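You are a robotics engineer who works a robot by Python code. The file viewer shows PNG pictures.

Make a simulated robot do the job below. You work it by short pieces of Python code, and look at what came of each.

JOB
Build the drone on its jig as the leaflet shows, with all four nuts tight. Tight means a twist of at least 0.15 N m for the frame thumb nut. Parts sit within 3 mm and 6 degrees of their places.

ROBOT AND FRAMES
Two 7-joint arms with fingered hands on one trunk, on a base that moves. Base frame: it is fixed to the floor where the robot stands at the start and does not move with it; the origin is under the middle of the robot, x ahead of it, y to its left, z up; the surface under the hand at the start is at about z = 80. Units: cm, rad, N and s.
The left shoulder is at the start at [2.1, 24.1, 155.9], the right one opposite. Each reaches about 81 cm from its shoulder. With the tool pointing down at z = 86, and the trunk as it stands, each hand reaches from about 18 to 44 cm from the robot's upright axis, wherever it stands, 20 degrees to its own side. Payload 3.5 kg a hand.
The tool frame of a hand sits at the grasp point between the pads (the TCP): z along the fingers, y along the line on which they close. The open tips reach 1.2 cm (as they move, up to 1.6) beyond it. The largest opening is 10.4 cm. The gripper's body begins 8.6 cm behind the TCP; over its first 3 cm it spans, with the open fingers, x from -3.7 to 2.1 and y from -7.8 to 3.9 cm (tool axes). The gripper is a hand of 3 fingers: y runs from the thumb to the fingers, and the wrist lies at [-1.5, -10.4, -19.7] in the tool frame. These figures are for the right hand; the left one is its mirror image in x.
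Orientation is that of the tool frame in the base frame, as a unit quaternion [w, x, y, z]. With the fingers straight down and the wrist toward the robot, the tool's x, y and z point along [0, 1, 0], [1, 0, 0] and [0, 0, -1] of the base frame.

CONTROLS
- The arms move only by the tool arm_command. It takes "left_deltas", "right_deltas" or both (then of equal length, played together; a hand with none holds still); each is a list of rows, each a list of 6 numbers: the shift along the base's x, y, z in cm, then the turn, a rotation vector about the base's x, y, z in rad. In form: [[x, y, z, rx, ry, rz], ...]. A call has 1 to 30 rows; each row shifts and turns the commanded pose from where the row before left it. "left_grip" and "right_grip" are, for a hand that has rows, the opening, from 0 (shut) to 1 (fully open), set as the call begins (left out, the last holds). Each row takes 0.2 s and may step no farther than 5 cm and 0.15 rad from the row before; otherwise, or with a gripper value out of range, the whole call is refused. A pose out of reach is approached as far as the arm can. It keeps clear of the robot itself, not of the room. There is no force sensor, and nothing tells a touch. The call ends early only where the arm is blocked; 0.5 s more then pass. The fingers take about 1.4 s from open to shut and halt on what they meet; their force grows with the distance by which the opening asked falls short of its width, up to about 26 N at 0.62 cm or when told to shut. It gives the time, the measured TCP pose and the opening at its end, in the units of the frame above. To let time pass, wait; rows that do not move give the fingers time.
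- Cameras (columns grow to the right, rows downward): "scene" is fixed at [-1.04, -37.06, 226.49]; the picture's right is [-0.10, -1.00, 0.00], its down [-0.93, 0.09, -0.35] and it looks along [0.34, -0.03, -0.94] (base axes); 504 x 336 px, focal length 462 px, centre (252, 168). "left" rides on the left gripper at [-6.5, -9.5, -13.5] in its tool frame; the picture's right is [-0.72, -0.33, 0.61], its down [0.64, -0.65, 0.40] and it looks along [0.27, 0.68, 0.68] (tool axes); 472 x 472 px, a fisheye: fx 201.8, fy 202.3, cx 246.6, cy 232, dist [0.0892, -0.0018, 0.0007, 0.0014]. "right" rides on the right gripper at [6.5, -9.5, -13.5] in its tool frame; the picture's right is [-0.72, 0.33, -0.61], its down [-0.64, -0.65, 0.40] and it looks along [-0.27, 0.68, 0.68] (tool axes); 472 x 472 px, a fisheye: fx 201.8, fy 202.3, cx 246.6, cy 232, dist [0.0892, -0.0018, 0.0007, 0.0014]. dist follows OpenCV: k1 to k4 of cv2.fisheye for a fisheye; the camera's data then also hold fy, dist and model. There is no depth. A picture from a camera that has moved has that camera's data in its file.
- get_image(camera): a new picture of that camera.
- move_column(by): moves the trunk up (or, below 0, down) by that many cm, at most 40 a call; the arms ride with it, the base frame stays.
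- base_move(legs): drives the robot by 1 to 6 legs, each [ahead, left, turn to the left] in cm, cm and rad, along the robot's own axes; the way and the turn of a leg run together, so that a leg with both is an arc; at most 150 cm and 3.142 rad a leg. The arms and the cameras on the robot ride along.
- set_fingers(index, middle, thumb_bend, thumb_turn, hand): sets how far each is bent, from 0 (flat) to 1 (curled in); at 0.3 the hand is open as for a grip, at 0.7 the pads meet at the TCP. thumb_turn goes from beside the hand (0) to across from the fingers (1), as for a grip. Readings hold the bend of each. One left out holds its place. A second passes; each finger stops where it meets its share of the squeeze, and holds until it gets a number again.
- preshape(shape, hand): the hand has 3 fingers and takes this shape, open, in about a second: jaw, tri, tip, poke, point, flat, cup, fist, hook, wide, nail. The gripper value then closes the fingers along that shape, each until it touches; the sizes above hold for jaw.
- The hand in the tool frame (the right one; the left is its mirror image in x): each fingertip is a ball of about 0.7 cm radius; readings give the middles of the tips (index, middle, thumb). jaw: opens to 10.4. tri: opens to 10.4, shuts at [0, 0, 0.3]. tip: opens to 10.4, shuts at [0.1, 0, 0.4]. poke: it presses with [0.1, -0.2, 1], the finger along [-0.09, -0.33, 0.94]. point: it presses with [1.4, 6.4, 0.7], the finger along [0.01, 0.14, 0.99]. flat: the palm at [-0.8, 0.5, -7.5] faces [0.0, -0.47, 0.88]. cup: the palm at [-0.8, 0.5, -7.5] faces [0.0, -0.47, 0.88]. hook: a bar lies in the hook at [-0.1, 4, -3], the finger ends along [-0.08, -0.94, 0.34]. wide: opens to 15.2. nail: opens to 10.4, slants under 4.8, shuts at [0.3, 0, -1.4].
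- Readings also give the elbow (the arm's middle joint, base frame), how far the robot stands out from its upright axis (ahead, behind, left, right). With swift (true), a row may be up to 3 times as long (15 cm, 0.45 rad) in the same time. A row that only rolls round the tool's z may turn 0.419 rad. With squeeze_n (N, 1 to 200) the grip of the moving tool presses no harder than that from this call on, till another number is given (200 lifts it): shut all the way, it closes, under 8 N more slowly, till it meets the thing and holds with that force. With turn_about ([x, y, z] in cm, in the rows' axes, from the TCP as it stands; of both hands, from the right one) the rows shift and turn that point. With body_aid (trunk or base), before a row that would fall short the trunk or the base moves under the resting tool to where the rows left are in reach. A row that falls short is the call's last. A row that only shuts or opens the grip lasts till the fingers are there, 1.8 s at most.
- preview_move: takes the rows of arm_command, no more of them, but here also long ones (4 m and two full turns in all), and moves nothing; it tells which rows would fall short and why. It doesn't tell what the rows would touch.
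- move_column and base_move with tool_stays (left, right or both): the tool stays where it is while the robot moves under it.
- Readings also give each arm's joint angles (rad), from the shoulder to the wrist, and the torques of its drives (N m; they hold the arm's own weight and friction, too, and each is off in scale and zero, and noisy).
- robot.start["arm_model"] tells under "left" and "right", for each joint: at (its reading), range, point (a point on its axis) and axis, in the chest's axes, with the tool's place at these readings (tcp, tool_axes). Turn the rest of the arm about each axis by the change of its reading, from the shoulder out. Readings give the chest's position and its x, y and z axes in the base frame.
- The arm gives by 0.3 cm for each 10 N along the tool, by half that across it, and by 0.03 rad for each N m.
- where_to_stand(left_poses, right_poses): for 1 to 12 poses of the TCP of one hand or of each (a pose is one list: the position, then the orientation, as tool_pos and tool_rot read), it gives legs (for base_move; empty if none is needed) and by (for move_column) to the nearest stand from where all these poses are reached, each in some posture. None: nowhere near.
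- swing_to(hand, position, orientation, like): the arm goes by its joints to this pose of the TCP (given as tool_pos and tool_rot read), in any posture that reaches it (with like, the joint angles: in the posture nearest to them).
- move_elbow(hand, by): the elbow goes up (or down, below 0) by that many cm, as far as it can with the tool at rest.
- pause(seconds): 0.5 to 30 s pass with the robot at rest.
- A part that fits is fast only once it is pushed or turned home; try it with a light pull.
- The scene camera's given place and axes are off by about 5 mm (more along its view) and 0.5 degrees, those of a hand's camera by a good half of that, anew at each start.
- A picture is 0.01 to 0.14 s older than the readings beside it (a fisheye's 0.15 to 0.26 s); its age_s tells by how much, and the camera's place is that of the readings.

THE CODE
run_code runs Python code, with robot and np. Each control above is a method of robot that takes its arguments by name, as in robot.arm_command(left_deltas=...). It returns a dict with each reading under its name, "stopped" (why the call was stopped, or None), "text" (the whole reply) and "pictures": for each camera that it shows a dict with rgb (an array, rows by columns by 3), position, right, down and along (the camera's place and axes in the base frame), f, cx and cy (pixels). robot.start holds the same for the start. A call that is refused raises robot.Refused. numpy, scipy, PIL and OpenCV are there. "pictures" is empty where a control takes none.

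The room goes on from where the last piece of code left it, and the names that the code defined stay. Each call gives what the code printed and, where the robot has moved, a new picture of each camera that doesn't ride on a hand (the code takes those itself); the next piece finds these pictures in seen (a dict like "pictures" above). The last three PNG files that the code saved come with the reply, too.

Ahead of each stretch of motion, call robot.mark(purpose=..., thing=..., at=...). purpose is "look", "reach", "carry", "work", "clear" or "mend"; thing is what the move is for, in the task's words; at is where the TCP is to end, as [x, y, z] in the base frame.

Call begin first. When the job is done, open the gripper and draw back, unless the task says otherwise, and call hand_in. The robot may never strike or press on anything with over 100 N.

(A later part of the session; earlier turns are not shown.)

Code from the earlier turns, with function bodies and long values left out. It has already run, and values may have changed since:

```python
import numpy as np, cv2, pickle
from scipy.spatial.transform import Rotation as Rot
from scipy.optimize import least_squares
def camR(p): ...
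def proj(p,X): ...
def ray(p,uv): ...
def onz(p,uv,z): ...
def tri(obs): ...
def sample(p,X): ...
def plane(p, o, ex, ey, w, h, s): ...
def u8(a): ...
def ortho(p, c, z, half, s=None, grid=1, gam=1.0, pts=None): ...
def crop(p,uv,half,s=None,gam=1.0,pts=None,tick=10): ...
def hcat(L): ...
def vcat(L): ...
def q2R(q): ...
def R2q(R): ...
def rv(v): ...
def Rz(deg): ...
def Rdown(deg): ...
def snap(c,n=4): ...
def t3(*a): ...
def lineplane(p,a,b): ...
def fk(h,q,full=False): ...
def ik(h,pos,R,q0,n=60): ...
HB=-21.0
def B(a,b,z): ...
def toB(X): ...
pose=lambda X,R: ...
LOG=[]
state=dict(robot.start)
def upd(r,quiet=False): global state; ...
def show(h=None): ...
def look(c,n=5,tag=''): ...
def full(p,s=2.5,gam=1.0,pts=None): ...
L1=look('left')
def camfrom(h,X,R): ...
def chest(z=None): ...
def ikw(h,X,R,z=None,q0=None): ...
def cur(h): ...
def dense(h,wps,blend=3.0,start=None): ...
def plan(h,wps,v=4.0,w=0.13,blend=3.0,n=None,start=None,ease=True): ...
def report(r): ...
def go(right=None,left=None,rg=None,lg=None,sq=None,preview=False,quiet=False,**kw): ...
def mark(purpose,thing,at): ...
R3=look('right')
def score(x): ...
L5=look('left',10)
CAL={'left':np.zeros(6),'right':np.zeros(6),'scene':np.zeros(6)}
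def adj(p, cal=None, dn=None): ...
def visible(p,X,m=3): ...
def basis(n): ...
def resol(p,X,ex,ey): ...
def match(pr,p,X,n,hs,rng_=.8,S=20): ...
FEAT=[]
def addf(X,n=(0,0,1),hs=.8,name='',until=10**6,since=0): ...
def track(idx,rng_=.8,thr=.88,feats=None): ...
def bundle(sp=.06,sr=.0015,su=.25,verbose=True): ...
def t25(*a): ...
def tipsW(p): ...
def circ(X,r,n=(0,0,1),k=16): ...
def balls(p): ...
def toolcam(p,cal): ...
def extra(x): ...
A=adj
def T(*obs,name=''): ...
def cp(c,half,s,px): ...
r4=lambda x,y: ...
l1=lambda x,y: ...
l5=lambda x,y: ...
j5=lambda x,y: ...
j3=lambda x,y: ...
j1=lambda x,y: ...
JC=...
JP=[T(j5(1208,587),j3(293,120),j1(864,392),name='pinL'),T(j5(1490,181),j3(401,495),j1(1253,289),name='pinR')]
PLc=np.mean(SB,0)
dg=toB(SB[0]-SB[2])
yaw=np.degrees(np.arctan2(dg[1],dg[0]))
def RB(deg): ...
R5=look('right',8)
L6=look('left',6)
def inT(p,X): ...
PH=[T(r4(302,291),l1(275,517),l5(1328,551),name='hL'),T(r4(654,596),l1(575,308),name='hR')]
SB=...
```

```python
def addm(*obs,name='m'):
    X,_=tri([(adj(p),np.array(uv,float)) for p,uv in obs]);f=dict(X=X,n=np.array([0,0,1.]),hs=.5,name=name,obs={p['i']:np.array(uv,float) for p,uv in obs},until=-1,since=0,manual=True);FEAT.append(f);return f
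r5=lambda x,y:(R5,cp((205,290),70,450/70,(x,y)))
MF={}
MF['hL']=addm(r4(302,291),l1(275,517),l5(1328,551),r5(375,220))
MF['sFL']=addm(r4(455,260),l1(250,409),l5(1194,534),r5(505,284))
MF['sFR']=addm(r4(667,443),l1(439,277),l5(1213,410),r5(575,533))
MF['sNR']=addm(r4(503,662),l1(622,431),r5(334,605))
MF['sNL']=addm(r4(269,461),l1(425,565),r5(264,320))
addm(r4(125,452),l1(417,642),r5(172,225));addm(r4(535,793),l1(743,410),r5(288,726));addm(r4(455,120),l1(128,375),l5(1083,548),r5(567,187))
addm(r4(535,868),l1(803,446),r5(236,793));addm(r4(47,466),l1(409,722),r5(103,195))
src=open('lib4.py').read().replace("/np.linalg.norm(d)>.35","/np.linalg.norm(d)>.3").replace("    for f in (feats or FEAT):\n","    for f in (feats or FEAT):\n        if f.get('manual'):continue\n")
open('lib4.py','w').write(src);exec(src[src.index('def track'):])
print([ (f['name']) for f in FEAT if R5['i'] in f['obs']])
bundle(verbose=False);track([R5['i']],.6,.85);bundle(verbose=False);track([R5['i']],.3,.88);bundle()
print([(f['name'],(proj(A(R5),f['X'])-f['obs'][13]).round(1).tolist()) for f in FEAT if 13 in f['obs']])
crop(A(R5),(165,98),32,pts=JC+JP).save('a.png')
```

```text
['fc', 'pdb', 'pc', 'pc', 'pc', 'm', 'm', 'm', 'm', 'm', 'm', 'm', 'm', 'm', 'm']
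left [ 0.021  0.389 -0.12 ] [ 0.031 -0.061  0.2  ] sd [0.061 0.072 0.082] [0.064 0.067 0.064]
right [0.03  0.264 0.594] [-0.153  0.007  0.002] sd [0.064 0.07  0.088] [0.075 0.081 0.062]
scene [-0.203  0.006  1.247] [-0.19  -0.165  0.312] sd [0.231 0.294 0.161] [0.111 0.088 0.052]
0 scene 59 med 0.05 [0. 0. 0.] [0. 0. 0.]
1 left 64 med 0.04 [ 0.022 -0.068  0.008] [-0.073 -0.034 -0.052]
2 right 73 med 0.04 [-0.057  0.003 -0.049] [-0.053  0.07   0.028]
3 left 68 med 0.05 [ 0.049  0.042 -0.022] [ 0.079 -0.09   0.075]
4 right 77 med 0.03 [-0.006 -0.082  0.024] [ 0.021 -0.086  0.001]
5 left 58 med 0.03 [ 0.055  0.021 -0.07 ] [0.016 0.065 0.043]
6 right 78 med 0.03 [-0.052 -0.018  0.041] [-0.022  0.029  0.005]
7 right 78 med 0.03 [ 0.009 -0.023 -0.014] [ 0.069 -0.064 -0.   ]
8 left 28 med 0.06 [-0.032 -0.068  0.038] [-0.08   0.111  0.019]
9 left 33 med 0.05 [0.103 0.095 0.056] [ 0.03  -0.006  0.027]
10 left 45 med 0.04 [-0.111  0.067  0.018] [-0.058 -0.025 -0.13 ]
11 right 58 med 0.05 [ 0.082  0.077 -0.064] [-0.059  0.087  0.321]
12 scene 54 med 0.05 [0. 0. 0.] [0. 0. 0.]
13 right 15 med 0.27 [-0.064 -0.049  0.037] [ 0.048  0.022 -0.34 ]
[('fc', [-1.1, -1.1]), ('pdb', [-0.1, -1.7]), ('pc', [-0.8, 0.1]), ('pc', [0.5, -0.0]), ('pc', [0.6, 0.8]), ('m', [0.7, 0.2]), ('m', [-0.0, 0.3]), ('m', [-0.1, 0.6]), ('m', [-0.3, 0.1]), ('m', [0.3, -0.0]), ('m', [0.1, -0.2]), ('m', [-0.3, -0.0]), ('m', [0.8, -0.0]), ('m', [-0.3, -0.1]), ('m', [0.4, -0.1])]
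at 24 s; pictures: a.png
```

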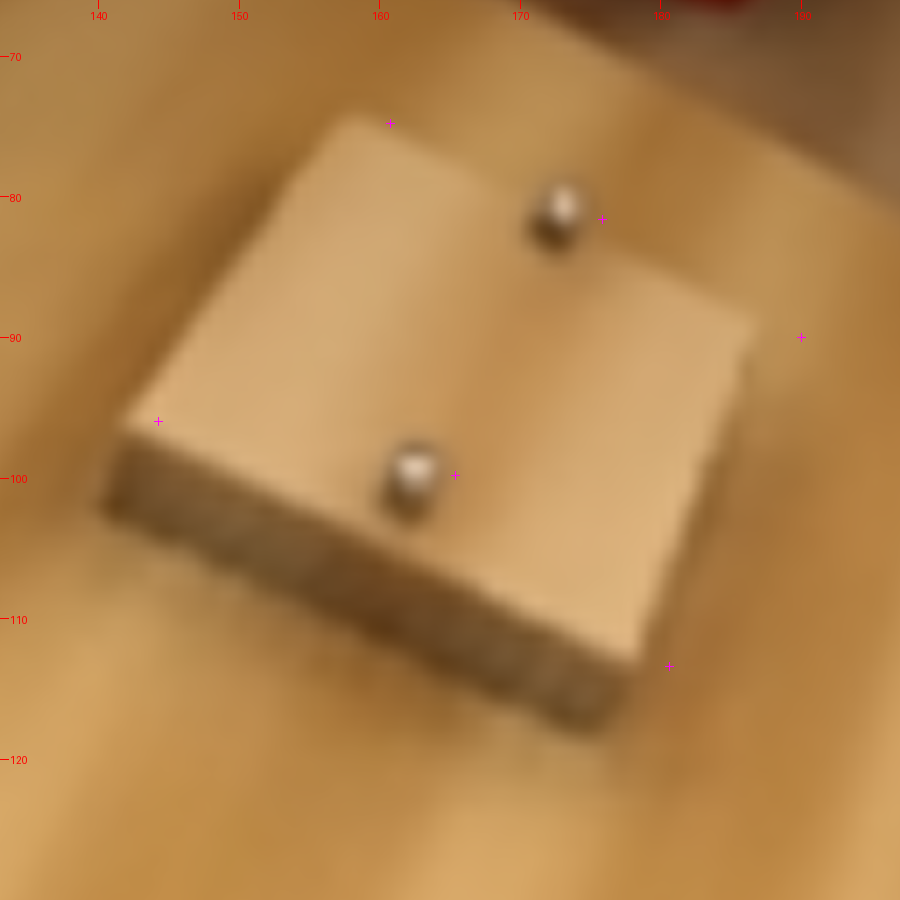

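```python
k5=lambda x,y:(R5,cp((165,98),32,450/32,(x,y)))
MF['jFL']=addm(j5(981,577),j3(469,68),j1(830,272),k5(757,320));MF['jFR']=addm(j5(1314,128),j3(613,496),j1(1280,145),k5(636,662))
MF['jNR']=addm(j5(1728,233),j3(213,618),j1(1330,455),k5(120,425));MF['jNL']=addm(j5(1402,760),j3(101,150),j1(846,558),k5(350,110))
MF['pL']=addm(j5(1208,587),j3(293,120),j1(864,392),k5(561,205));MF['pR']=addm(j5(1490,181),j3(401,495),j1(1253,289),k5(415,470))
bundle(.15,.008,1.0,verbose=False);track([13],.6,.85);bundle(.15,.008,.25,verbose=False);track([13],.3,.88);bundle(.15,.008)
print([(f['name'],(proj(A(R5),f['X'])-f['obs'][13]).round(1).tolist()) for f in FEAT if 13 in f['obs']])
for p in LOG:
    if 'tp' in p:
        R=q2R(p['tq']);print(p['i'],(p['pos0']-p['tp'])@R,np.degrees(Rot.from_matrix((q2R(LOG[1 if p['cam']=='left' else 2]['tq']).T@LOG[1 if p['cam']=='left' else 2]['M0']).T@R.T@p['M0']).as_rotvec()))
```

```text
left [-0.037  0.349 -0.224] [-0.071 -0.034  0.17 ] sd [0.087 0.1   0.139] [0.166 0.159 0.159]
right [0.07  0.241 0.513] [-0.186  0.06   0.078] sd [0.088 0.096 0.14 ] [0.168 0.163 0.157]
scene [-0.154 -0.102  1.129] [-0.229 -0.181  0.249] sd [0.279 0.333 0.291] [0.135 0.111 0.091]
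0 scene 59 med 0.05 [0. 0. 0.] [0. 0. 0.]
1 left 64 med 0.04 [-0.001 -0.098 -0.01 ] [-0.076 -0.096 -0.049]
2 right 73 med 0.03 [-0.072 -0.009 -0.063] [-0.087  0.088  0.184]
3 left 74 med 0.05 [ 0.05   0.046 -0.038] [ 0.093 -0.15   0.05 ]
4 right 77 med 0.03 [-0.004 -0.087  0.012] [ 0.006 -0.061  0.147]
5 left 58 med 0.03 [ 0.064  0.036 -0.078] [0.043 0.047 0.029]
6 right 78 med 0.02 [-0.044 -0.025  0.041] [-0.041  0.074  0.156]
7 right 84 med 0.03 [ 0.017 -0.037 -0.023] [ 0.065 -0.02   0.156]
8 left 28 med 0.04 [-0.025 -0.019  0.092] [-0.003  0.309  0.064]
9 left 33 med 0.05 [0.149 0.132 0.057] [ 0.104 -0.049  0.047]
10 left 51 med 0.05 [-0.119  0.066 -0.044] [-0.128 -0.124 -0.168]
11 right 60 med 0.04 [ 0.101  0.068 -0.052] [-0.047  0.212  0.475]
12 scene 54 med 0.04 [0. 0. 0.] [0. 0. 0.]
13 right 79 med 0.06 [-0.134 -0.084  0.126] [-0.022  0.025 -1.243]
[('leaf', [-0.1, 0.0]), ('leaf', [-0.1, 0.1]), ('leaf', [0.0, -0.0]), ('leaf', [0.0, 0.0]), ('leaf', [0.1, 0.0]), ('leaf', [0.1, -0.1]), ('leaf', [0.1, 0.0]), ('leaf', [-0.1, 0.1]), ('leaf', [-0.1, 0.1]), ('leaf', [-0.0, 0.2]), ('leaf', [0.0, -0.0]), ('leaf', [0.0, 0.0]), ('leaf', [-0.1, -0.0]), ('leaf', [0.2, -0.0]), ('leaf', [-0.2, 0.1]), ('leaf', [0.1, 0.0]), ('leaf', [0.0, 0.0]), ('leaf', [0.0, 0.0]), ('leaf', [-0.0, -0.0]), ('leaf', [0.0, -0.0]), ('leaf', [-0.0, 0.1]), ('leaf', [-0.0, 0.1]), ('leaf', [-0.1, -0.1]), ('leaf', [0.0, 0.0]), ('leaf', [0.1, -0.0]), ('leaf', [0.1, -0.0]), ('leaf', [-0.0, 0.1]), ('leaf', [-0.0, 0.0]), ('leaf', [-0.0, 0.0]), ('leaf', [0.1, -0.0]), ('leaf', [0.1, -0.1]), ('leaf', [0.1, -0.0]), ('leaf', [-0.1, 0.0]), ('leaf', [-0.0, 0.0]), ('leaf', [0.0, -0.1]), ('leaf', [0.0, -0.0]), ('leaf', [0.1, -0.0]), ('leaf', [0.1, -0.0]), ('leaf', [-0.1, 0.1]), ('leaf', [0.0, -0.0]), ('leaf', [0.0, 0.0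]), ('leaf', [0.1, 0.0]), ('leaf', [0.1, -0.1]), ('leaf', [0.2, -0.1]), ('leaf', [-0.1, -0.1]), ('leaf', [-0.0, -0.0]), ('leaf', [-0.0, -0.1]), ('leaf', [0.1, -0.0]), ('leaf', [0.0, -0.1]), ('leaf', [-0.0, -0.1]), ('leaf', [-0.1, -0.0]), ('leaf', [-0.1, -0.1]), ('leaf', [-0.1, -0.1]), ('leaf', [0.0, -0.0]), ('leaf', [0.1, -0.1]), ('leaf', [0.2, -0.1]), ('fc', [-0.2, 0.0]), ('pdb', [-0.3, 0.1]), ('pc', [-0.0, -0.0]), ('pc', [0.2, 0.2]), ('pc', [-0.0, 0.2]), ('speck', [-0.0, -0.2]), ('pg', [-0.0, -0.0]), ('m', [0.2, 0.1]), ('m', [-0.4, 0.0]), ('m', [-0.1, 0.1]), ('m', [-0.1, 0.1]), ('m', [0.1, 0.0]), ('m', [-0.1, -0.1]), ('m', [0.0, -0.1]), ('m', [0.1, -0.4]), ('m', [0.1, -0.1]), ('m', [0.1, 0.1]), ('m', [0.2, 0.1]), ('m', [-0.1, -0.1]), ('m', [-0.0, -0.2]), ('m', [-0.4, 0.1]), ('m', [-0.1, 0.1]), ('m', [-0.1, 0.0])]
1 [ -6.433  -9.461 -13.52 ] [-0.  0.  0.]
2 [  6.391  -9.439 -13.426] [-0. -0.  0.]
3 [ -6.474  -9.462 -13.64 ] [0.081 0.258 0.155]
4 [  6.604  -9.331 -13.307] [-0.154 -0.154 -0.04 ]
5 [ -6.478  -9.416 -13.45 ] [0.135 0.106 0.076]
6 [  6.596  -9.45  -13.317] [-0.12  -0.089 -0.016]
7 [  6.556  -9.501 -13.527] [-0.145 -0.052 -0.131]
8 [ -6.279  -9.517 -13.571] [0.006 0.046 0.04 ]
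9 [ -6.393  -9.57  -13.55 ] [0.232 0.121 0.063]
10 [ -6.661  -9.437 -13.459] [ 0.142  0.129 -0.111]
11 [  6.512  -9.481 -13.491] [-0.205 -0.09  -0.051]
13 [  6.533  -9.313 -13.435] [ 0.003  0.017 -0.06 ]
Traceback (most recent call last):
  File "code28", line 10, in <module>
    R=q2R(p['tq']);print(p['i'],(p['pos0']-p['tp'])@R,np.degrees(Rot.from_matrix((q2R(LOG[1 if p['cam']=='left' else 2]['tq']).T@LOG[1 if p['cam']=='left' else 2]['M0']).T@R.T@p['M0']).as_rotvec()))
                                 ~^^^^^^^^
KeyError: 'pos0'
at 24 s; pictures: none, as the robot has not moved
```

```python
def reg(p,init=None,rng_=.8,verbose=True,feats=None):
    # register one picture to the known features (its own pose correction)
    p['dn']=np.zeros(6) if init is None else np.array(init,float)
    for rg,thr in((rng_,.85),(.3,.88)):
        F=[f for f in (feats or FEAT) if 'ref' in f and len(f['obs'])>=3 and f['since']<=p['i']<=f['until']]
        track([p['i']],rg,thr,F);F=[f for f in F if p['i'] in f['obs']]
        if len(F)<3:print('few features',len(F));return p
        X=np.array([f['X'] for f in F]);U=np.array([f['obs'][p['i']] for f in F])
        s=least_squares(lambda d:np.r_[((proj(adj(p,dn=d),X)-U)/.15).ravel(),d[:3]/.12,d[3:]/.008],p['dn'],loss='soft_l1',f_scale=2)
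        p['dn']=s.x
    if verbose:print('reg',p['i'],len(F),'med %.2f'%np.median(abs(proj(adj(p),X)-U)),p['dn'][:3],np.degrees(p['dn'][3:]))
    return p
r=robot.get_image(camera='right');print(r['text'],r['taken'],r['pictures']['right']['age_s'],r['pictures']['right']['position'],R5['position'])
R6=look('right',4);reg(R6,R5['dn'])
```

```text
taken  0.227 [ 38.85 -55.06 101.41] [ 38.85 -55.06 101.41]
reg 15 61 med 0.05 [-0.141 -0.087  0.153] [-0.035  0.056 -1.247]
at 24 s; pictures: none, as the robot has not moved
```

```python
r=upd(robot.pause(seconds=0.5));show('right');print(state['right_fingertips'])
R6=look('right',4);print(R6['position'],np.degrees(Rot.from_matrix(camR(R6)@camR(R5).T).as_rotvec()));reg(R6,R5['dn'])
print(A(R6)['position']-A(R5)['position'],np.degrees(Rot.from_matrix(camR(A(R6))@camR(A(R5)).T).as_rotvec()))
```

```text
right B [ 66.064 -32.247  88.04 ] rot/down [-0.4  0.1 62.7] w 8.55 elbow [ 40.8 -58.5 113.6] q [-0.312, 1.08, 0.094, 1.883, 1.319, -0.826, -0.494]
t 24.2 chest [ 17.  -13.4 127.8] [8.36, -19.46, 0.132]
[[-0.08, 4.9, 0.44], [-0.85, -0.35, -4.77], [-0.07, -4.99, 0.34]]
[ 38.81 -54.99 101.38] [-0.079  0.094 -0.109]
reg 16 5 med 0.09 [0.013 0.024 0.019] [-0.018  0.021  0.028]
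[ 0.132 -0.066 -0.138] [-0.074  0.092  1.162]
at 24 s; pictures: scene
```

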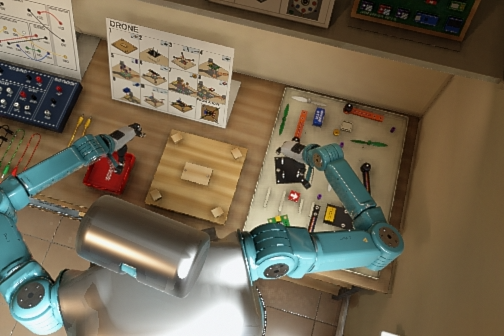

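```python
for i in (3,4,5,6,8,9,10,11,13,15): LOG[i]['stale']=True
src=open('lib4.py').read().replace("np.tile([sp]*3+[sr]*3,len(idx))]","np.concatenate([[.2]*3+[.012]*3 if LOG[i].get('stale') else [sp]*3+[sr]*3 for i in idx])]")
open('lib4.py','w').write(src);exec(src[src.index('def track'):])
for f in FEAT:f['obs'].pop(15,None)
R6['dn']=np.zeros(6);L7=look('left',6)
track([16,L7['i']],.5,.88);bundle(verbose=False);track([16,L7['i']],.3,.9);bundle()
def tipsW(p):
    dn=p.get('dn',np.zeros(6));return p['tp']+dn[:3]+p['tips']@(rv(dn[3:])@q2R(p['tq'])).T
def balls(p): 
    c=adj(p)['position'];return [q for t in tipsW(p) for q in circ(t,.7,(t-c)/np.linalg.norm(t-c),10)]
def inT(p,X):
    # point in the tool frame, by way of the camera of that picture
    a=adj(p);tc=TC[p['cam']];return tc[0]+((np.asarray(X)-a['position'])@camR(a))@tc[1].T
def setTC():
    global TC;TC={}
    for h,s in(('right',1),('left',-1)):
        ps=[p for p in LOG if p.get('cam')==h and 'M0' in p]
        M=Rot.from_matrix([q2R(p['tq']).T@p['M0'] for p in ps]).mean().as_matrix()
        TC[h]=(np.array([6.5*s,-9.5,-13.5])+M@CAL[h][:3],M@rv(CAL[h][3:]))
def toolpose(p):
    a=adj(p);tc=TC[p['cam']];R=camR(a)@tc[1].T;return a['position']-R@tc[0],R
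def tipsW(p):
    X,R=toolpose(p);return X+p['tips']@R.T
setTC();print(TC)
SB=[MF[k]['X'] for k in('sFL','sFR','sNR','sNL')];print(inT(R6,SB),toB(toolpose(R6)[0]),[toB(s) for s in SB])
crop(A(R6),(205,290),70,pts=SB+[s+[0,0,4.8] for s in SB]+balls(R6)).save('a.png')
```

```text
left [-0.026  0.442 -0.256] [ 0.135 -0.008  0.205] sd [0.077 0.082 0.114] [0.096 0.094 0.08 ]
right [0.063 0.279 0.488] [-0.164  0.052  0.051] sd [0.076 0.077 0.113] [0.091 0.086 0.077]
scene [-0.246 -0.033  0.969] [-0.2   -0.137  0.328] sd [0.252 0.3   0.244] [0.115 0.097 0.065]
0 scene 59 med 0.05 [0. 0. 0.] [0. 0. 0.]
1 left 64 med 0.04 [ 0.044 -0.034 -0.005] [-0.033 -0.009  0.019]
2 right 73 med 0.03 [-0.056  0.003 -0.035] [-0.075  0.093  0.063]
3 left 74 med 0.05 [ 0.093  0.074 -0.036] [ 0.117 -0.064  0.121]
4 right 77 med 0.03 [-0.004 -0.101  0.042] [-0.002 -0.071  0.019]
5 left 58 med 0.04 [ 0.146  0.074 -0.078] [0.055 0.133 0.107]
6 right 78 med 0.03 [-0.036 -0.036  0.063] [-0.051  0.064  0.028]
7 right 84 med 0.03 [ 0.022 -0.044  0.001] [ 0.043 -0.038  0.024]
8 left 28 med 0.05 [ 0.1   -0.022  0.118] [-0.077  0.447  0.107]
9 left 33 med 0.05 [0.244 0.109 0.079] [0.037 0.078 0.1  ]
10 left 53 med 0.04 [-0.036  0.051 -0.036] [-0.008 -0.066 -0.069]
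11 right 60 med 0.04 [ 0.112  0.048 -0.04 ] [-0.059  0.208  0.346]
12 scene 54 med 0.05 [0. 0. 0.] [0. 0. 0.]
13 right 79 med 0.06 [-0.134 -0.089  0.132] [-0.041  0.022 -1.374]
16 right 62 med 0.04 [0.016 0.016 0.03 ] [ 0.052 -0.013 -0.077]
17 left 44 med 0.03 [-0.071  0.045 -0.009] [ 0.011 -0.032 -0.048]
{'right': (array([  6.145,  -9.328, -13.095]), array([[-0.72 , -0.639, -0.271],
       [ 0.324, -0.655,  0.683],
       [-0.614,  0.404,  0.679]])), 'left': (array([ -6.267,  -9.955, -13.511]), array([[-0.717,  0.643,  0.267],
       [-0.328, -0.65 ,  0.685],
       [ 0.615,  0.404,  0.678]]))}
[[-0.088  3.139  7.208]
 [-3.489 -0.256  7.155]
 [-0.091 -3.695  7.192]
 [ 3.3   -0.272  7.216]] [ 66.108 -32.039  87.893] [array([ 67.643, -29.333,  80.672]), array([ 69.099, -33.912,  80.753]), array([ 64.5  , -35.401,  80.716]), array([ 63.065, -30.802,  80.665])]
at 24 s; pictures: a.png
```

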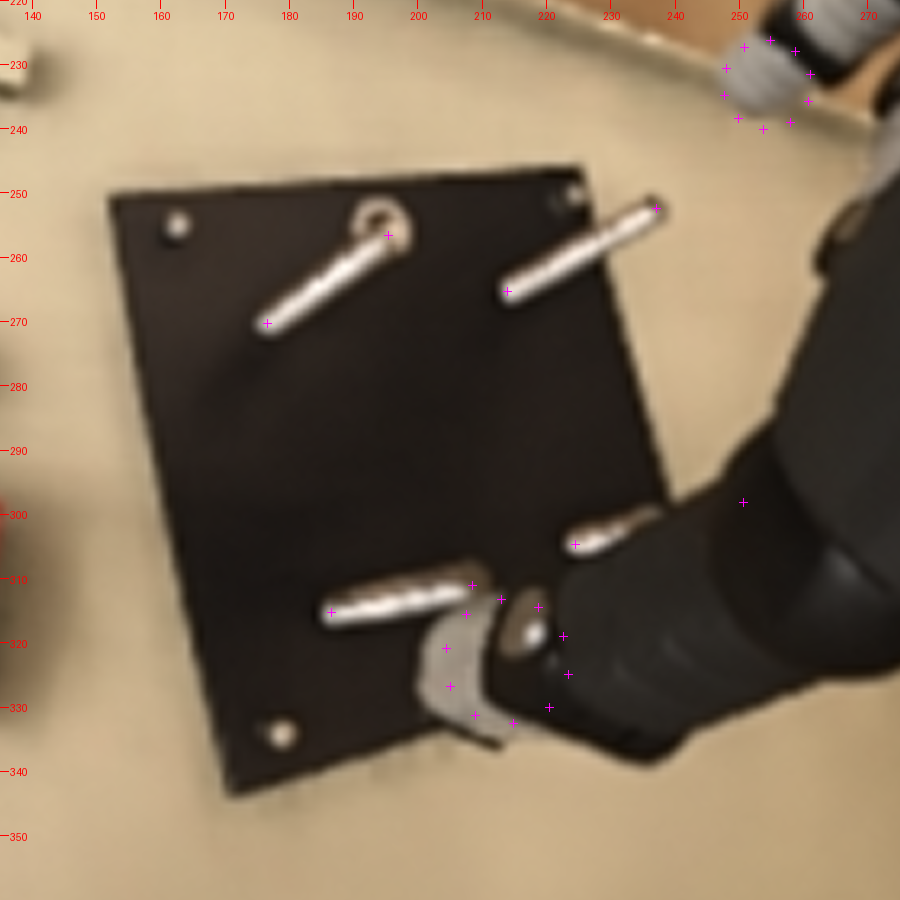

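```python
ps=[p for p in LOG if p.get('cam') in('left','right')]
Fx=np.diag([-1,1,1.])
Ms=[q2R(p['tq']).T@camR(p) for p in ps];Ms=[M if p['cam']=='right' else Fx@M@Fx for M,p in zip(Ms,ps)]
Mn={'right':Rot.from_matrix(Ms).mean().as_matrix()};Mn['left']=Fx@Mn['right']@Fx
tn={'right':np.array([6.5,-9.5,-13.5]),'left':np.array([-6.5,-9.5,-13.5])}
print(Mn['right'].T,np.mean([(p['position']-p['tp'])@q2R(p['tq'])*([1,1,1] if p['cam']=='right' else [-1,1,1]) for p in ps],0))
def fuse(p):
    h=p['cam']
    if h=='scene' or p.get('fused'):return p
    R1=q2R(p['tq']);R2=camR(p)@Mn[h].T;R=Rot.from_matrix([R1,R2]).mean().as_matrix()
    X=.5*(p['tp']+p['position']-R@tn[h]);p['tp_raw']=p['tp']
    p.update(tp=X,tq=R2q(R),M0=R@Mn[h],pos0=X+R@tn[h],fused=True);return p
for p in ps:fuse(p)
def look(c,n=5,tag=''):
    p=snap(c,n); p['cam']=c; p['tag']=tag
    if c!='scene':
        p['tp']=np.array(state[c+'_tool_pos']);p['tq']=list(state[c+'_tool_rot']);p['tips']=np.array(state[c+'_fingertips']);fuse(p)
    LOG.append(p); p['i']=len(LOG)-1; return p
def setTC():
    global TC;TC={h:(tn[h]+Mn[h]@CAL[h][:3],Mn[h]@rv(CAL[h][3:])) for h in('right','left')}
bundle(.05,.0012);setTC()
SB=[MF[k]['X'] for k in('sFL','sFR','sNR','sNL')];print(inT(R6,SB),toB(toolpose(R6)[0]),toB(np.mean(SB,0)))
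src=open('lib3.py').read().replace("preview=False,quiet=False,**kw","preview=False,quiet=False,dwell=2,**kw").replace("    if preview:\n","    for h in rows: rows[h]=rows[h]+[[0.]*6]*dwell\n    N+=dwell\n    if preview:\n")
open('lib3.py','w').write(src);exec(src)
```

```text
[[-0.72   0.326 -0.613]
 [-0.64  -0.653  0.405]
 [-0.268  0.684  0.678]] [  6.522  -9.429 -13.461]
left [ 0.037  0.311 -0.148] [ 0.141 -0.086  0.194] sd [0.076 0.078 0.109] [0.086 0.084 0.07 ]
right [0.122 0.327 0.643] [-0.124  0.104  0.081] sd [0.075 0.074 0.108] [0.083 0.076 0.068]
scene [-0.148 -0.015  1.019] [-0.151 -0.142  0.361] sd [0.247 0.294 0.23 ] [0.112 0.095 0.061]
0 scene 59 med 0.05 [0. 0. 0.] [0. 0. 0.]
1 left 64 med 0.04 [0.014 0.006 0.001] [ 0.006 -0.01   0.032]
2 right 73 med 0.03 [-0.022 -0.013 -0.027] [-0.05   0.041  0.054]
3 left 74 med 0.05 [0.039 0.038 0.007] [ 0.083 -0.001 -0.009]
4 right 77 med 0.03 [ 0.024 -0.039 -0.038] [ 0.032 -0.013  0.024]
5 left 58 med 0.04 [ 0.138  0.045 -0.084] [0.037 0.121 0.014]
6 right 78 med 0.03 [-0.027  0.027 -0.004] [-0.009  0.081  0.022]
7 right 84 med 0.03 [ 0.003 -0.016  0.04 ] [ 0.032 -0.015  0.042]
8 left 28 med 0.05 [-0.015  0.011  0.081] [-0.078  0.467  0.073]
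9 left 33 med 0.05 [0.165 0.071 0.05 ] [ 0.059  0.029 -0.029]
10 left 53 med 0.04 [-0.006  0.008 -0.03 ] [-0.035 -0.042 -0.094]
11 right 60 med 0.04 [ 0.102  0.06  -0.027] [-0.041  0.257  0.326]
12 scene 54 med 0.04 [0. 0. 0.] [0. 0. 0.]
13 right 79 med 0.06 [-0.095 -0.08   0.148] [-0.029 -0.043 -1.348]
16 right 62 med 0.04 [ 0.028  0.008 -0.013] [ 0.029 -0.008 -0.099]
17 left 44 med 0.03 [-0.045  0.005 -0.005] [-0.01  -0.008 -0.048]
[[-0.208  3.253  7.3  ]
 [-3.607 -0.146  7.251]
 [-0.208 -3.582  7.295]
 [ 3.182 -0.156  7.314]] [ 66.103 -32.13   87.94 ] [ 66.23  -32.408  80.651]
at 24 s; pictures: none, as the robot has not moved
```

```python
EST={}
def cur(h):
    e=EST.get(h)
    if e is not None and e[0]==state['time_s']: return e[1].copy(),e[2].copy()
    return np.array(state[h+'_tool_pos'],float),q2R(state[h+'_tool_rot'])
def see(h='right',n=6,r=True,**kw):
    p=look(h,n)
    if r: reg(p,**kw)
    EST[h]=(state['time_s'],*toolpose(p));return p
EST['right']=(state['time_s'],*toolpose(R6))
X,R=cur('right');PLc=np.mean(SB,0)
tgt=PLc+R@[0.03,0.03,0];tgt[2]=84.4
go(right=[(tgt,RB(62.8))],v=1.5)
R7=see();print(inT(R7,SB),R7['tips'])
crop(A(R7),(215,275),70,pts=[s+[0,0,h] for s in SB for h in(0,3.4,4.8)]+balls(R7)).save('a.png')
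```

```text
right B [ 66.279 -32.443  84.43 ] rot/down [ 0.2 -0.1 62.7] w 8.55 elbow [ 40.4 -57.3 111.8] q [-0.258, 1.018, 0.009, 1.78, 1.33, -0.784, -0.6]
t 25.6 chest [ 17.  -13.4 127.8] [8.36, -19.46, 0.132]
reg 18 60 med 0.05 [-0.074  0.066 -0.062] [ 0.036  0.071 -0.087]
[[-0.07   3.396  3.751]
 [-3.467 -0.004  3.649]
 [-0.066 -3.438  3.696]
 [ 3.322 -0.011  3.768]] [[-0.08  4.9   0.44]
 [-0.85 -0.35 -4.77]
 [-0.07 -4.99  0.34]]
at 26 s; pictures: scene, a.png
```

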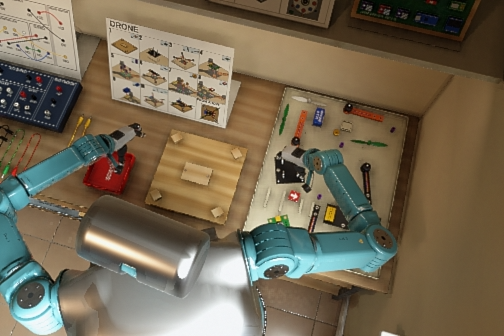

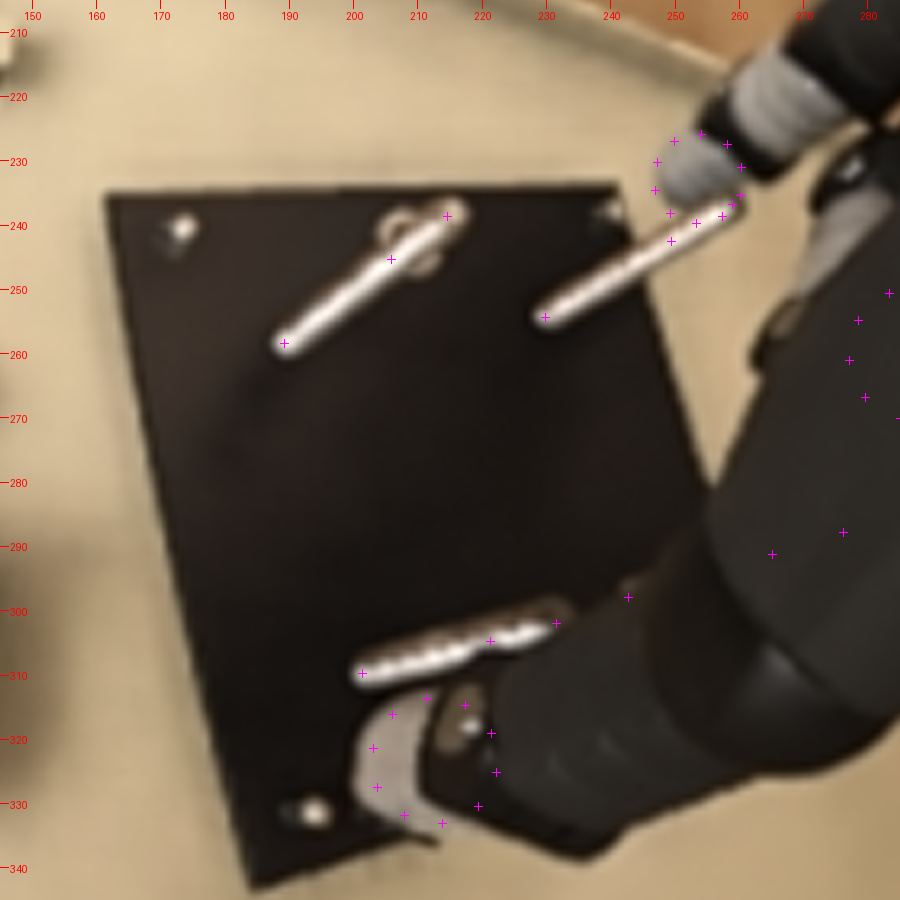

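```python
def grip(w,sq=None,h='right',n=1):
    a={h+'_deltas':[[0.]*6]*n,h+'_grip':float(np.clip(w/10.4,0,1))}
    if sq:a['squeeze_n']=sq
    r=upd(robot.arm_command(**a));report(r);print('width',state[h+'_width'],state[h+'_fingertips'],state[h+'_bend'],'t',state['time_s'])
grip(6.3,10)
R8=see();print(inT(R8,SB))
crop(A(R8),(215,275),70,pts=[s+[0,0,h] for s in SB for h in(0,3.4,4.8)]+balls(R8)).save('a.png')
```

```text
width 6.93 [[-0.01, 4.09, 0.34], [-0.89, -0.26, -5.5], [-0.01, -3.95, 0.28]] [0.43, 0.98, 0.44, 1.0] t 27.0
reg 19 60 med 0.05 [-0.069  0.062 -0.072] [ 0.004  0.033 -0.148]
[[-0.062  3.414  3.748]
 [-3.463  0.018  3.651]
 [-0.065 -3.421  3.695]
 [ 3.326  0.003  3.763]]
at 27 s; pictures: scene, a.png
```

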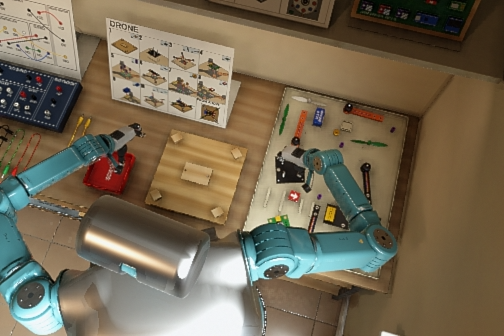

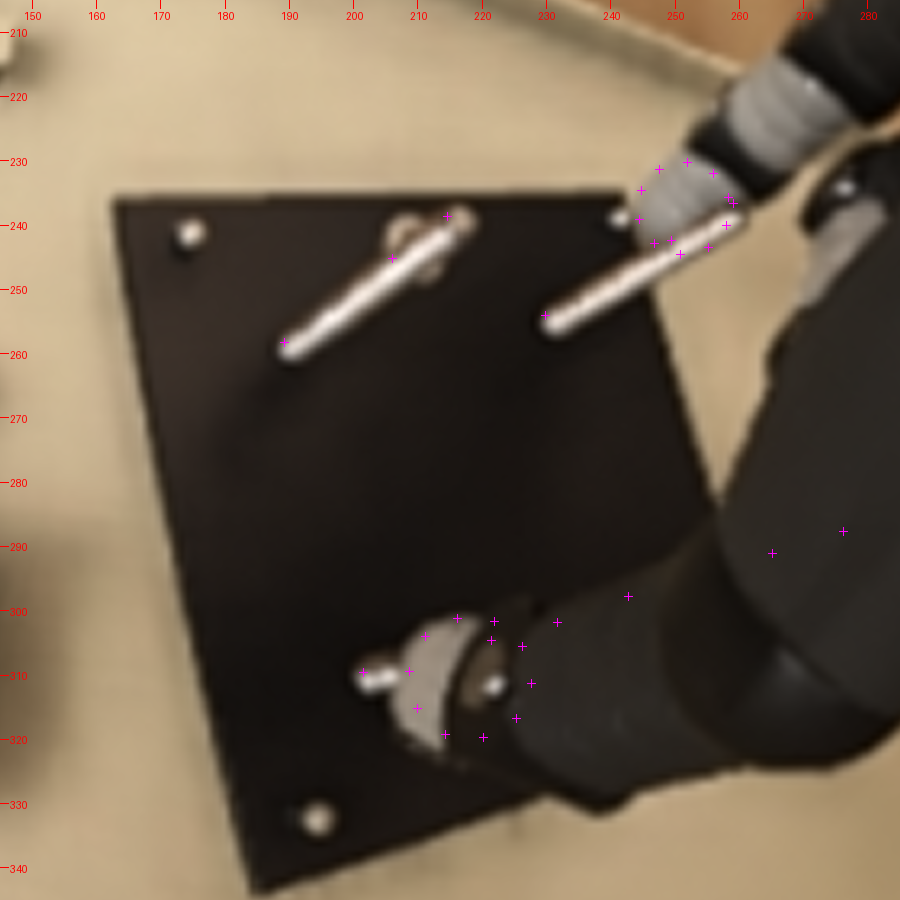

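```python
def retire(*names):
    for f in FEAT:
        if f['name'] in names and f['until']>len(LOG):f['until']=len(LOG)-1
retire('hole','pc')
JP=[MF['pL']['X'],MF['pR']['X']];JC=[MF[k]['X'] for k in('jFL','jFR','jNR','jNL')];print([toB(x) for x in JP],toB(np.mean(JC,0)))
JM=np.mean(JP,0);d=toB(JP[0]-JP[1]);JA=np.degrees(np.arctan2(d[1],d[0]))-90;print(JA)
X,R=cur('right');tgt=np.array([JM[0],JM[1],88.8])
mark('carry','bottom plate',[JM[0],JM[1],87.3])
go(right=[(X+[0,0,6],R),(tgt+[0,0,1.7],RB(45+JA)),(tgt,RB(45+JA))],v=2.5,blend=2.5)
print(state['right_width'])
R9=see();L8=look('left',6)
full(R9).save('a.png');crop(A(L8),(400,140),70,gam=.8).save('b.png')
```

```text
[array([56.148,  0.329, 83.778]), array([56.047, -7.302, 83.796])] [56.097 -3.47  83.281]
-0.7582577000791275
right B [56.192 -3.431 88.95 ] rot/down [-0.3 -0.2 44.6] w 6.48 elbow [ 41.1 -37.4  99.7] q [0.276, 0.328, -0.637, 2.066, 0.112, -1.424, 0.464]
t 31.0 chest [ 17.  -13.4 127.8] [8.36, -19.46, 0.132]
6.48
reg 20 35 med 0.05 [ 0.027 -0.065 -0.004] [-0.05   0.123  0.051]
at 31 s; pictures: scene, a.png, b.png
```

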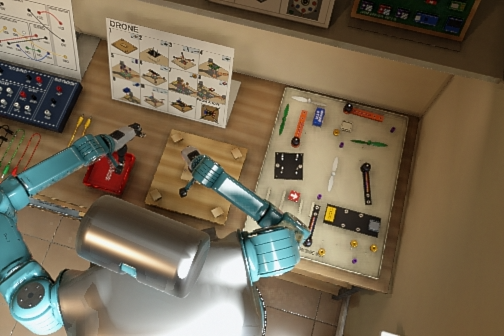

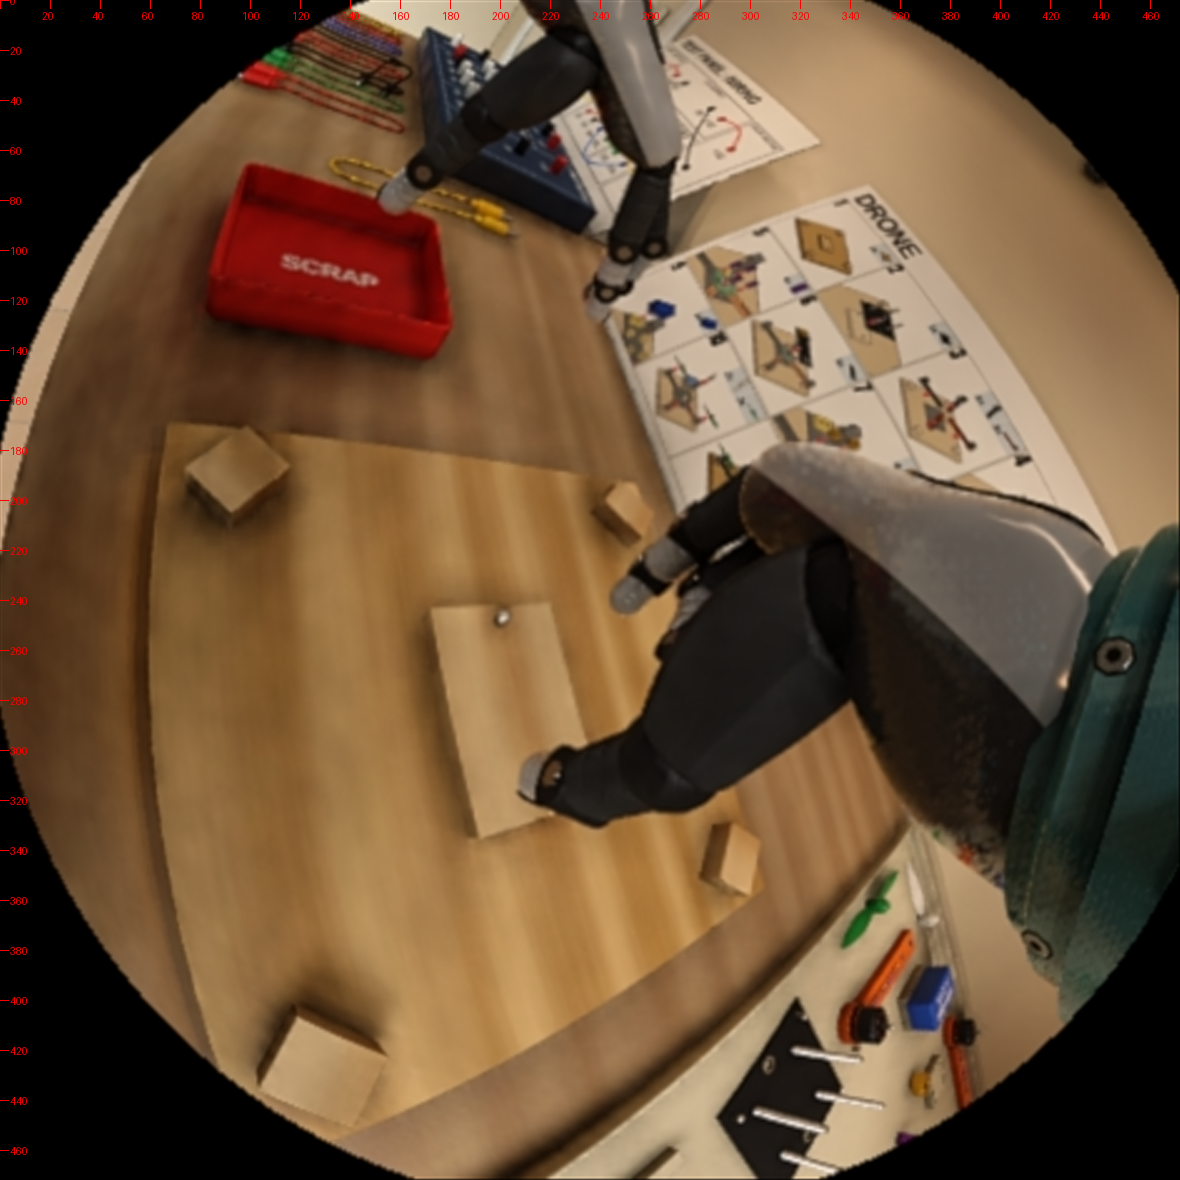

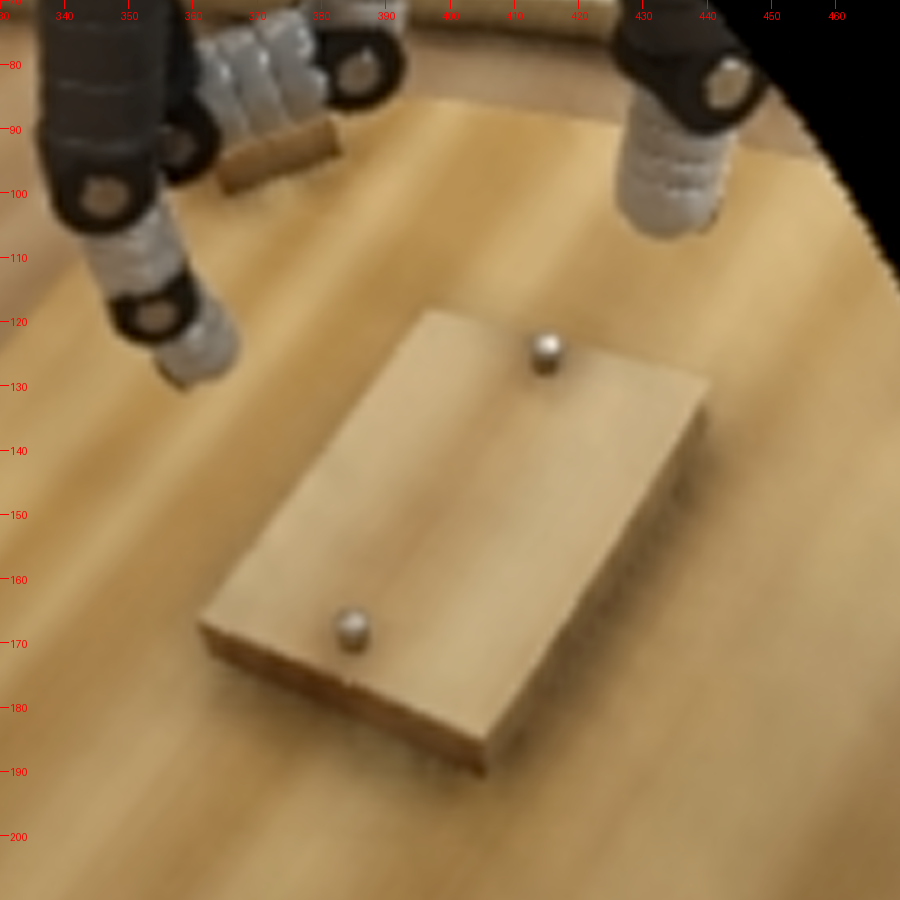

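```python
track([L8['i']],.4,.9);bundle(.05,.0012,verbose=False);setTC();print(CAL)
a=A(R9)
PLm=dict(corner=np.array([[4.7,4.7,0],[4.7,-4.7,0],[-4.7,-4.7,0],[-4.7,4.7,0]]),stud=np.array([[2.4,2.4,0],[2.4,-2.4,0],[-2.4,-2.4,0],[-2.4,2.4,0]]),hole=np.array([[0,3.8,0],[0,-3.8,0]]),pin=np.array([[3.96,3.96,.75],[3.96,-3.96,.75],[-3.96,-3.96,.75],[-3.96,3.96,.75]]))
sb=[onz(a,t25(*uv),80.66) for uv in[(797,1050),(820,1096),(786,1156),(758,1113)]]
print([toB(s) for s in sb])
hcat([crop(a,(320,436),40,gam=.8),crop(A(L8),(410,48),36,s=12,gam=.6)]).save('a.png')
```

```text
{'left': array([ 0.048,  0.292, -0.121,  0.003, -0.002,  0.004]), 'right': array([ 0.12 ,  0.32 ,  0.708, -0.002,  0.002,  0.002]), 'scene': array([-0.117,  0.026,  1.069, -0.002, -0.003,  0.006])}
[array([ 69.705, -29.374,  80.66 ]), array([ 70.64 , -34.222,  80.66 ]), array([ 65.948, -35.235,  80.66 ]), array([ 64.824, -30.415,  80.66 ])]
at 31 s; pictures: a.png
```

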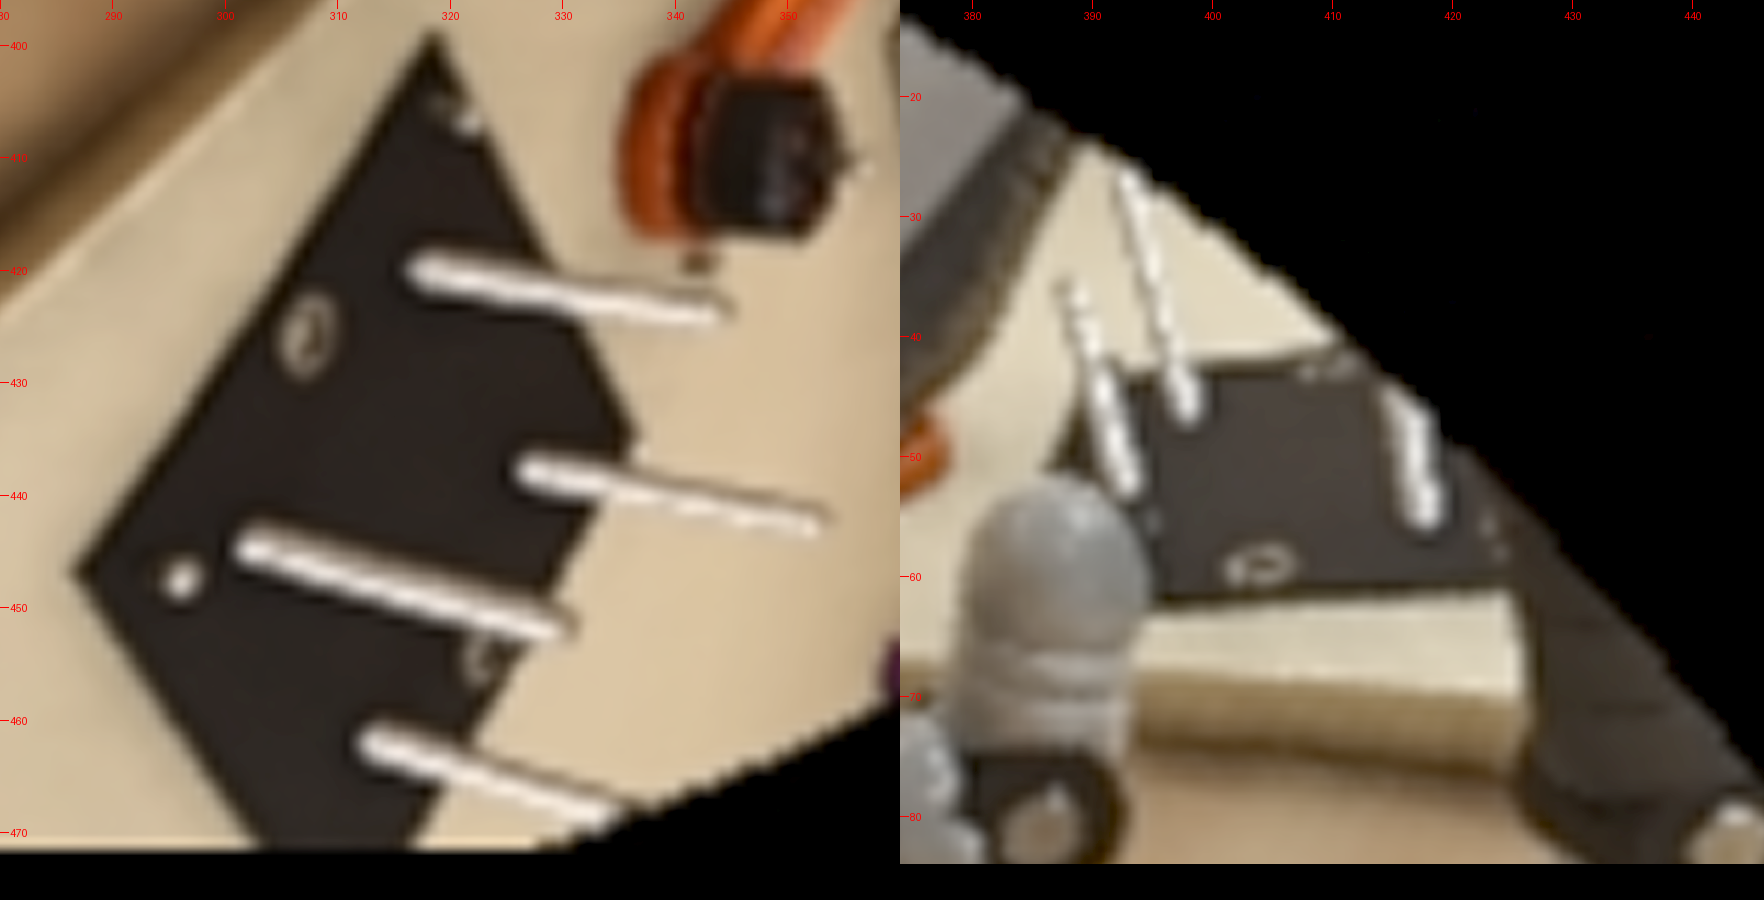

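```python
mark('mend','bottom plate',[sb[0][0],sb[0][1],84.3])
r=upd(robot.preshape(shape='tri',hand='right'));print(state['right_fingertips'],state['right_width'],state['right_bend'])
X,R=cur('right');tgt=np.array([sb[0][0],sb[0][1],87.6])
go(right=[(X*.5+tgt*.5+[0,0,2.5],RB(51)),(tgt,RB(57))],rg=1.6/10.4,blend=8)
print(state['right_fingertips'],state['right_width'],state['right_bend'])
R10=see()
crop(A(R10),(215,275),70,pts=[s+[0,0,h] for s in sb for h in(0,4.8)]+balls(R10)).save('a.png')
```

```text
[[0.86, 5.81, 0.22], [-0.95, 5.45, 0.39], [0.0, -5.82, 0.15]] 9.53 [0.31, 0.33, 0.34, 0.98]
right B [ 69.692 -29.643  87.62 ] rot/down [ 0.2  0.  56.8] w 1.57 elbow [ 43.7 -56.2 111.9] q [-0.044, 1.052, -0.122, 1.787, 1.215, -0.838, -0.333]
t 34.5 chest [ 17.  -13.4 127.8] [8.36, -19.46, 0.132]
[[0.83, 1.51, 0.36], [-0.9, 1.55, 0.47], [-0.02, -1.56, 0.29]] 1.57 [0.64, 0.64, 0.65, 1.0]
reg 22 57 med 0.03 [0.062 0.084 0.022] [-0.028  0.068 -0.036]
at 35 s; pictures: scene, a.png
```

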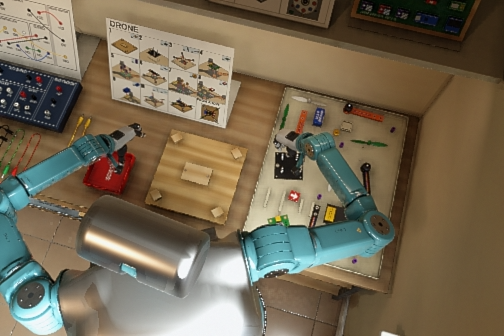

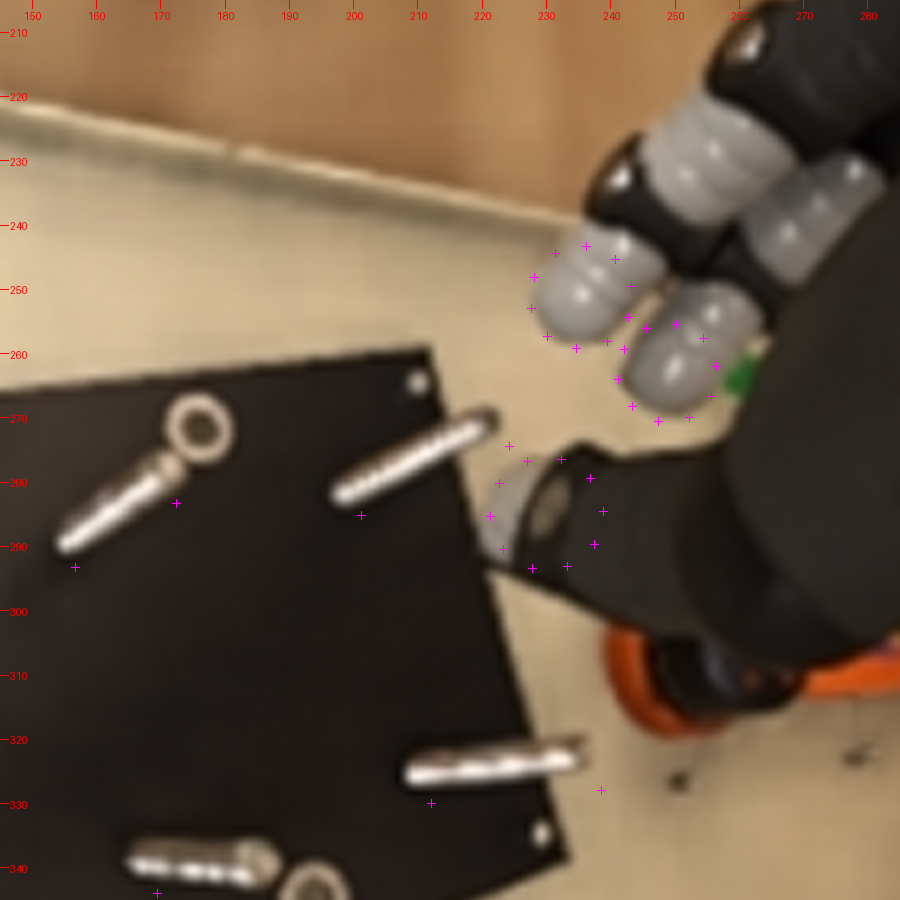

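```python
def fitpose(obs,x0,free=(0,1,5),prior=None,verbose=True):
    # obs: (picture, model point, pixel); x=(x,y,z,rx,ry,yaw) in the base frame, yaw from the bench axes
    x0=np.array(x0,float);free=list(free);P={id(o[0]):adj(o[0]) for o in obs}
    def get(v):x=x0.copy();x[free]=v;return x
    def res(v):
        x=get(v);R=poseR(x);r=[proj(P[id(p)],x[:3]+R@np.array(m,float))-np.array(uv) for p,m,uv in obs]
        return np.r_[np.ravel(r),[] if prior is None else ((x-x0)/np.array(prior)*.3)[free]]
    s=least_squares(res,x0[free],loss='soft_l1',f_scale=.5);x=get(s.x)
    if verbose:print('B',toB(x[:3]),'tilt',np.degrees(toB(x[3:5])),'yaw',np.degrees(x[5]).round(2),'res',res(s.x)[:2*len(obs)].round(1))
    return x
def poseR(x): return rv([x[3],x[4],0])@Rz(HB)@rv([0,0,x[5]])
def W(x,m): return x[:3]+np.array(m,float)@poseR(x).T
q=lambda x,y:cp((215,275),70,450/70,(x,y))
ob=[(R10,PLm['stud'][0],q(344,494)),(R10,PLm['stud'][1],q(416,774)),(R10,PLm['stud'][3],q(68,542)),(R10,PLm['stud'][2],q(139,860)),(R10,PLm['hole'][0],q(200,429)),(R10,PLm['pin'][0],q(418,382)),(R10,PLm['pin'][1],q(542,834)),(R10,PLm['corner'][0],q(431,347)),(R10,PLm['corner'][1],q(572,860))]
pl=fitpose(ob,[*np.mean(sb,0)[:2],80.66,0,0,.2]);pl2=fitpose(ob,pl,free=(0,1,2,5))
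top=[W(pl,s+[0,0,h]) for s in PLm['stud'] for h in (0,4.8)]
crop(A(R10),(180,305),70,pts=top+list(W(pl,PLm['hole']))+list(W(pl,PLm['corner']))).save('a.png')
```

```text
B [ 67.565 -31.854  80.66 ] tilt [0. 0.] yaw 12.13 res [ 0.  -0.1  0.1 -0.2  0.2 -0.3  0.3 -0.3 -0.7  0.5  0.3  0.2  0.2 -0.2 -0.9  0.8 -1.1  0.1]
B [ 67.506 -31.87   80.808] tilt [0. 0.] yaw 12.16 res [ 0.1 -0.2  0.3 -0.1 -0.1 -0.4  0.2 -0.1 -0.7  0.3  0.5 -0.1  0.5 -0.  -0.8  0.5 -0.7  0.3]
at 35 s; pictures: a.png
```

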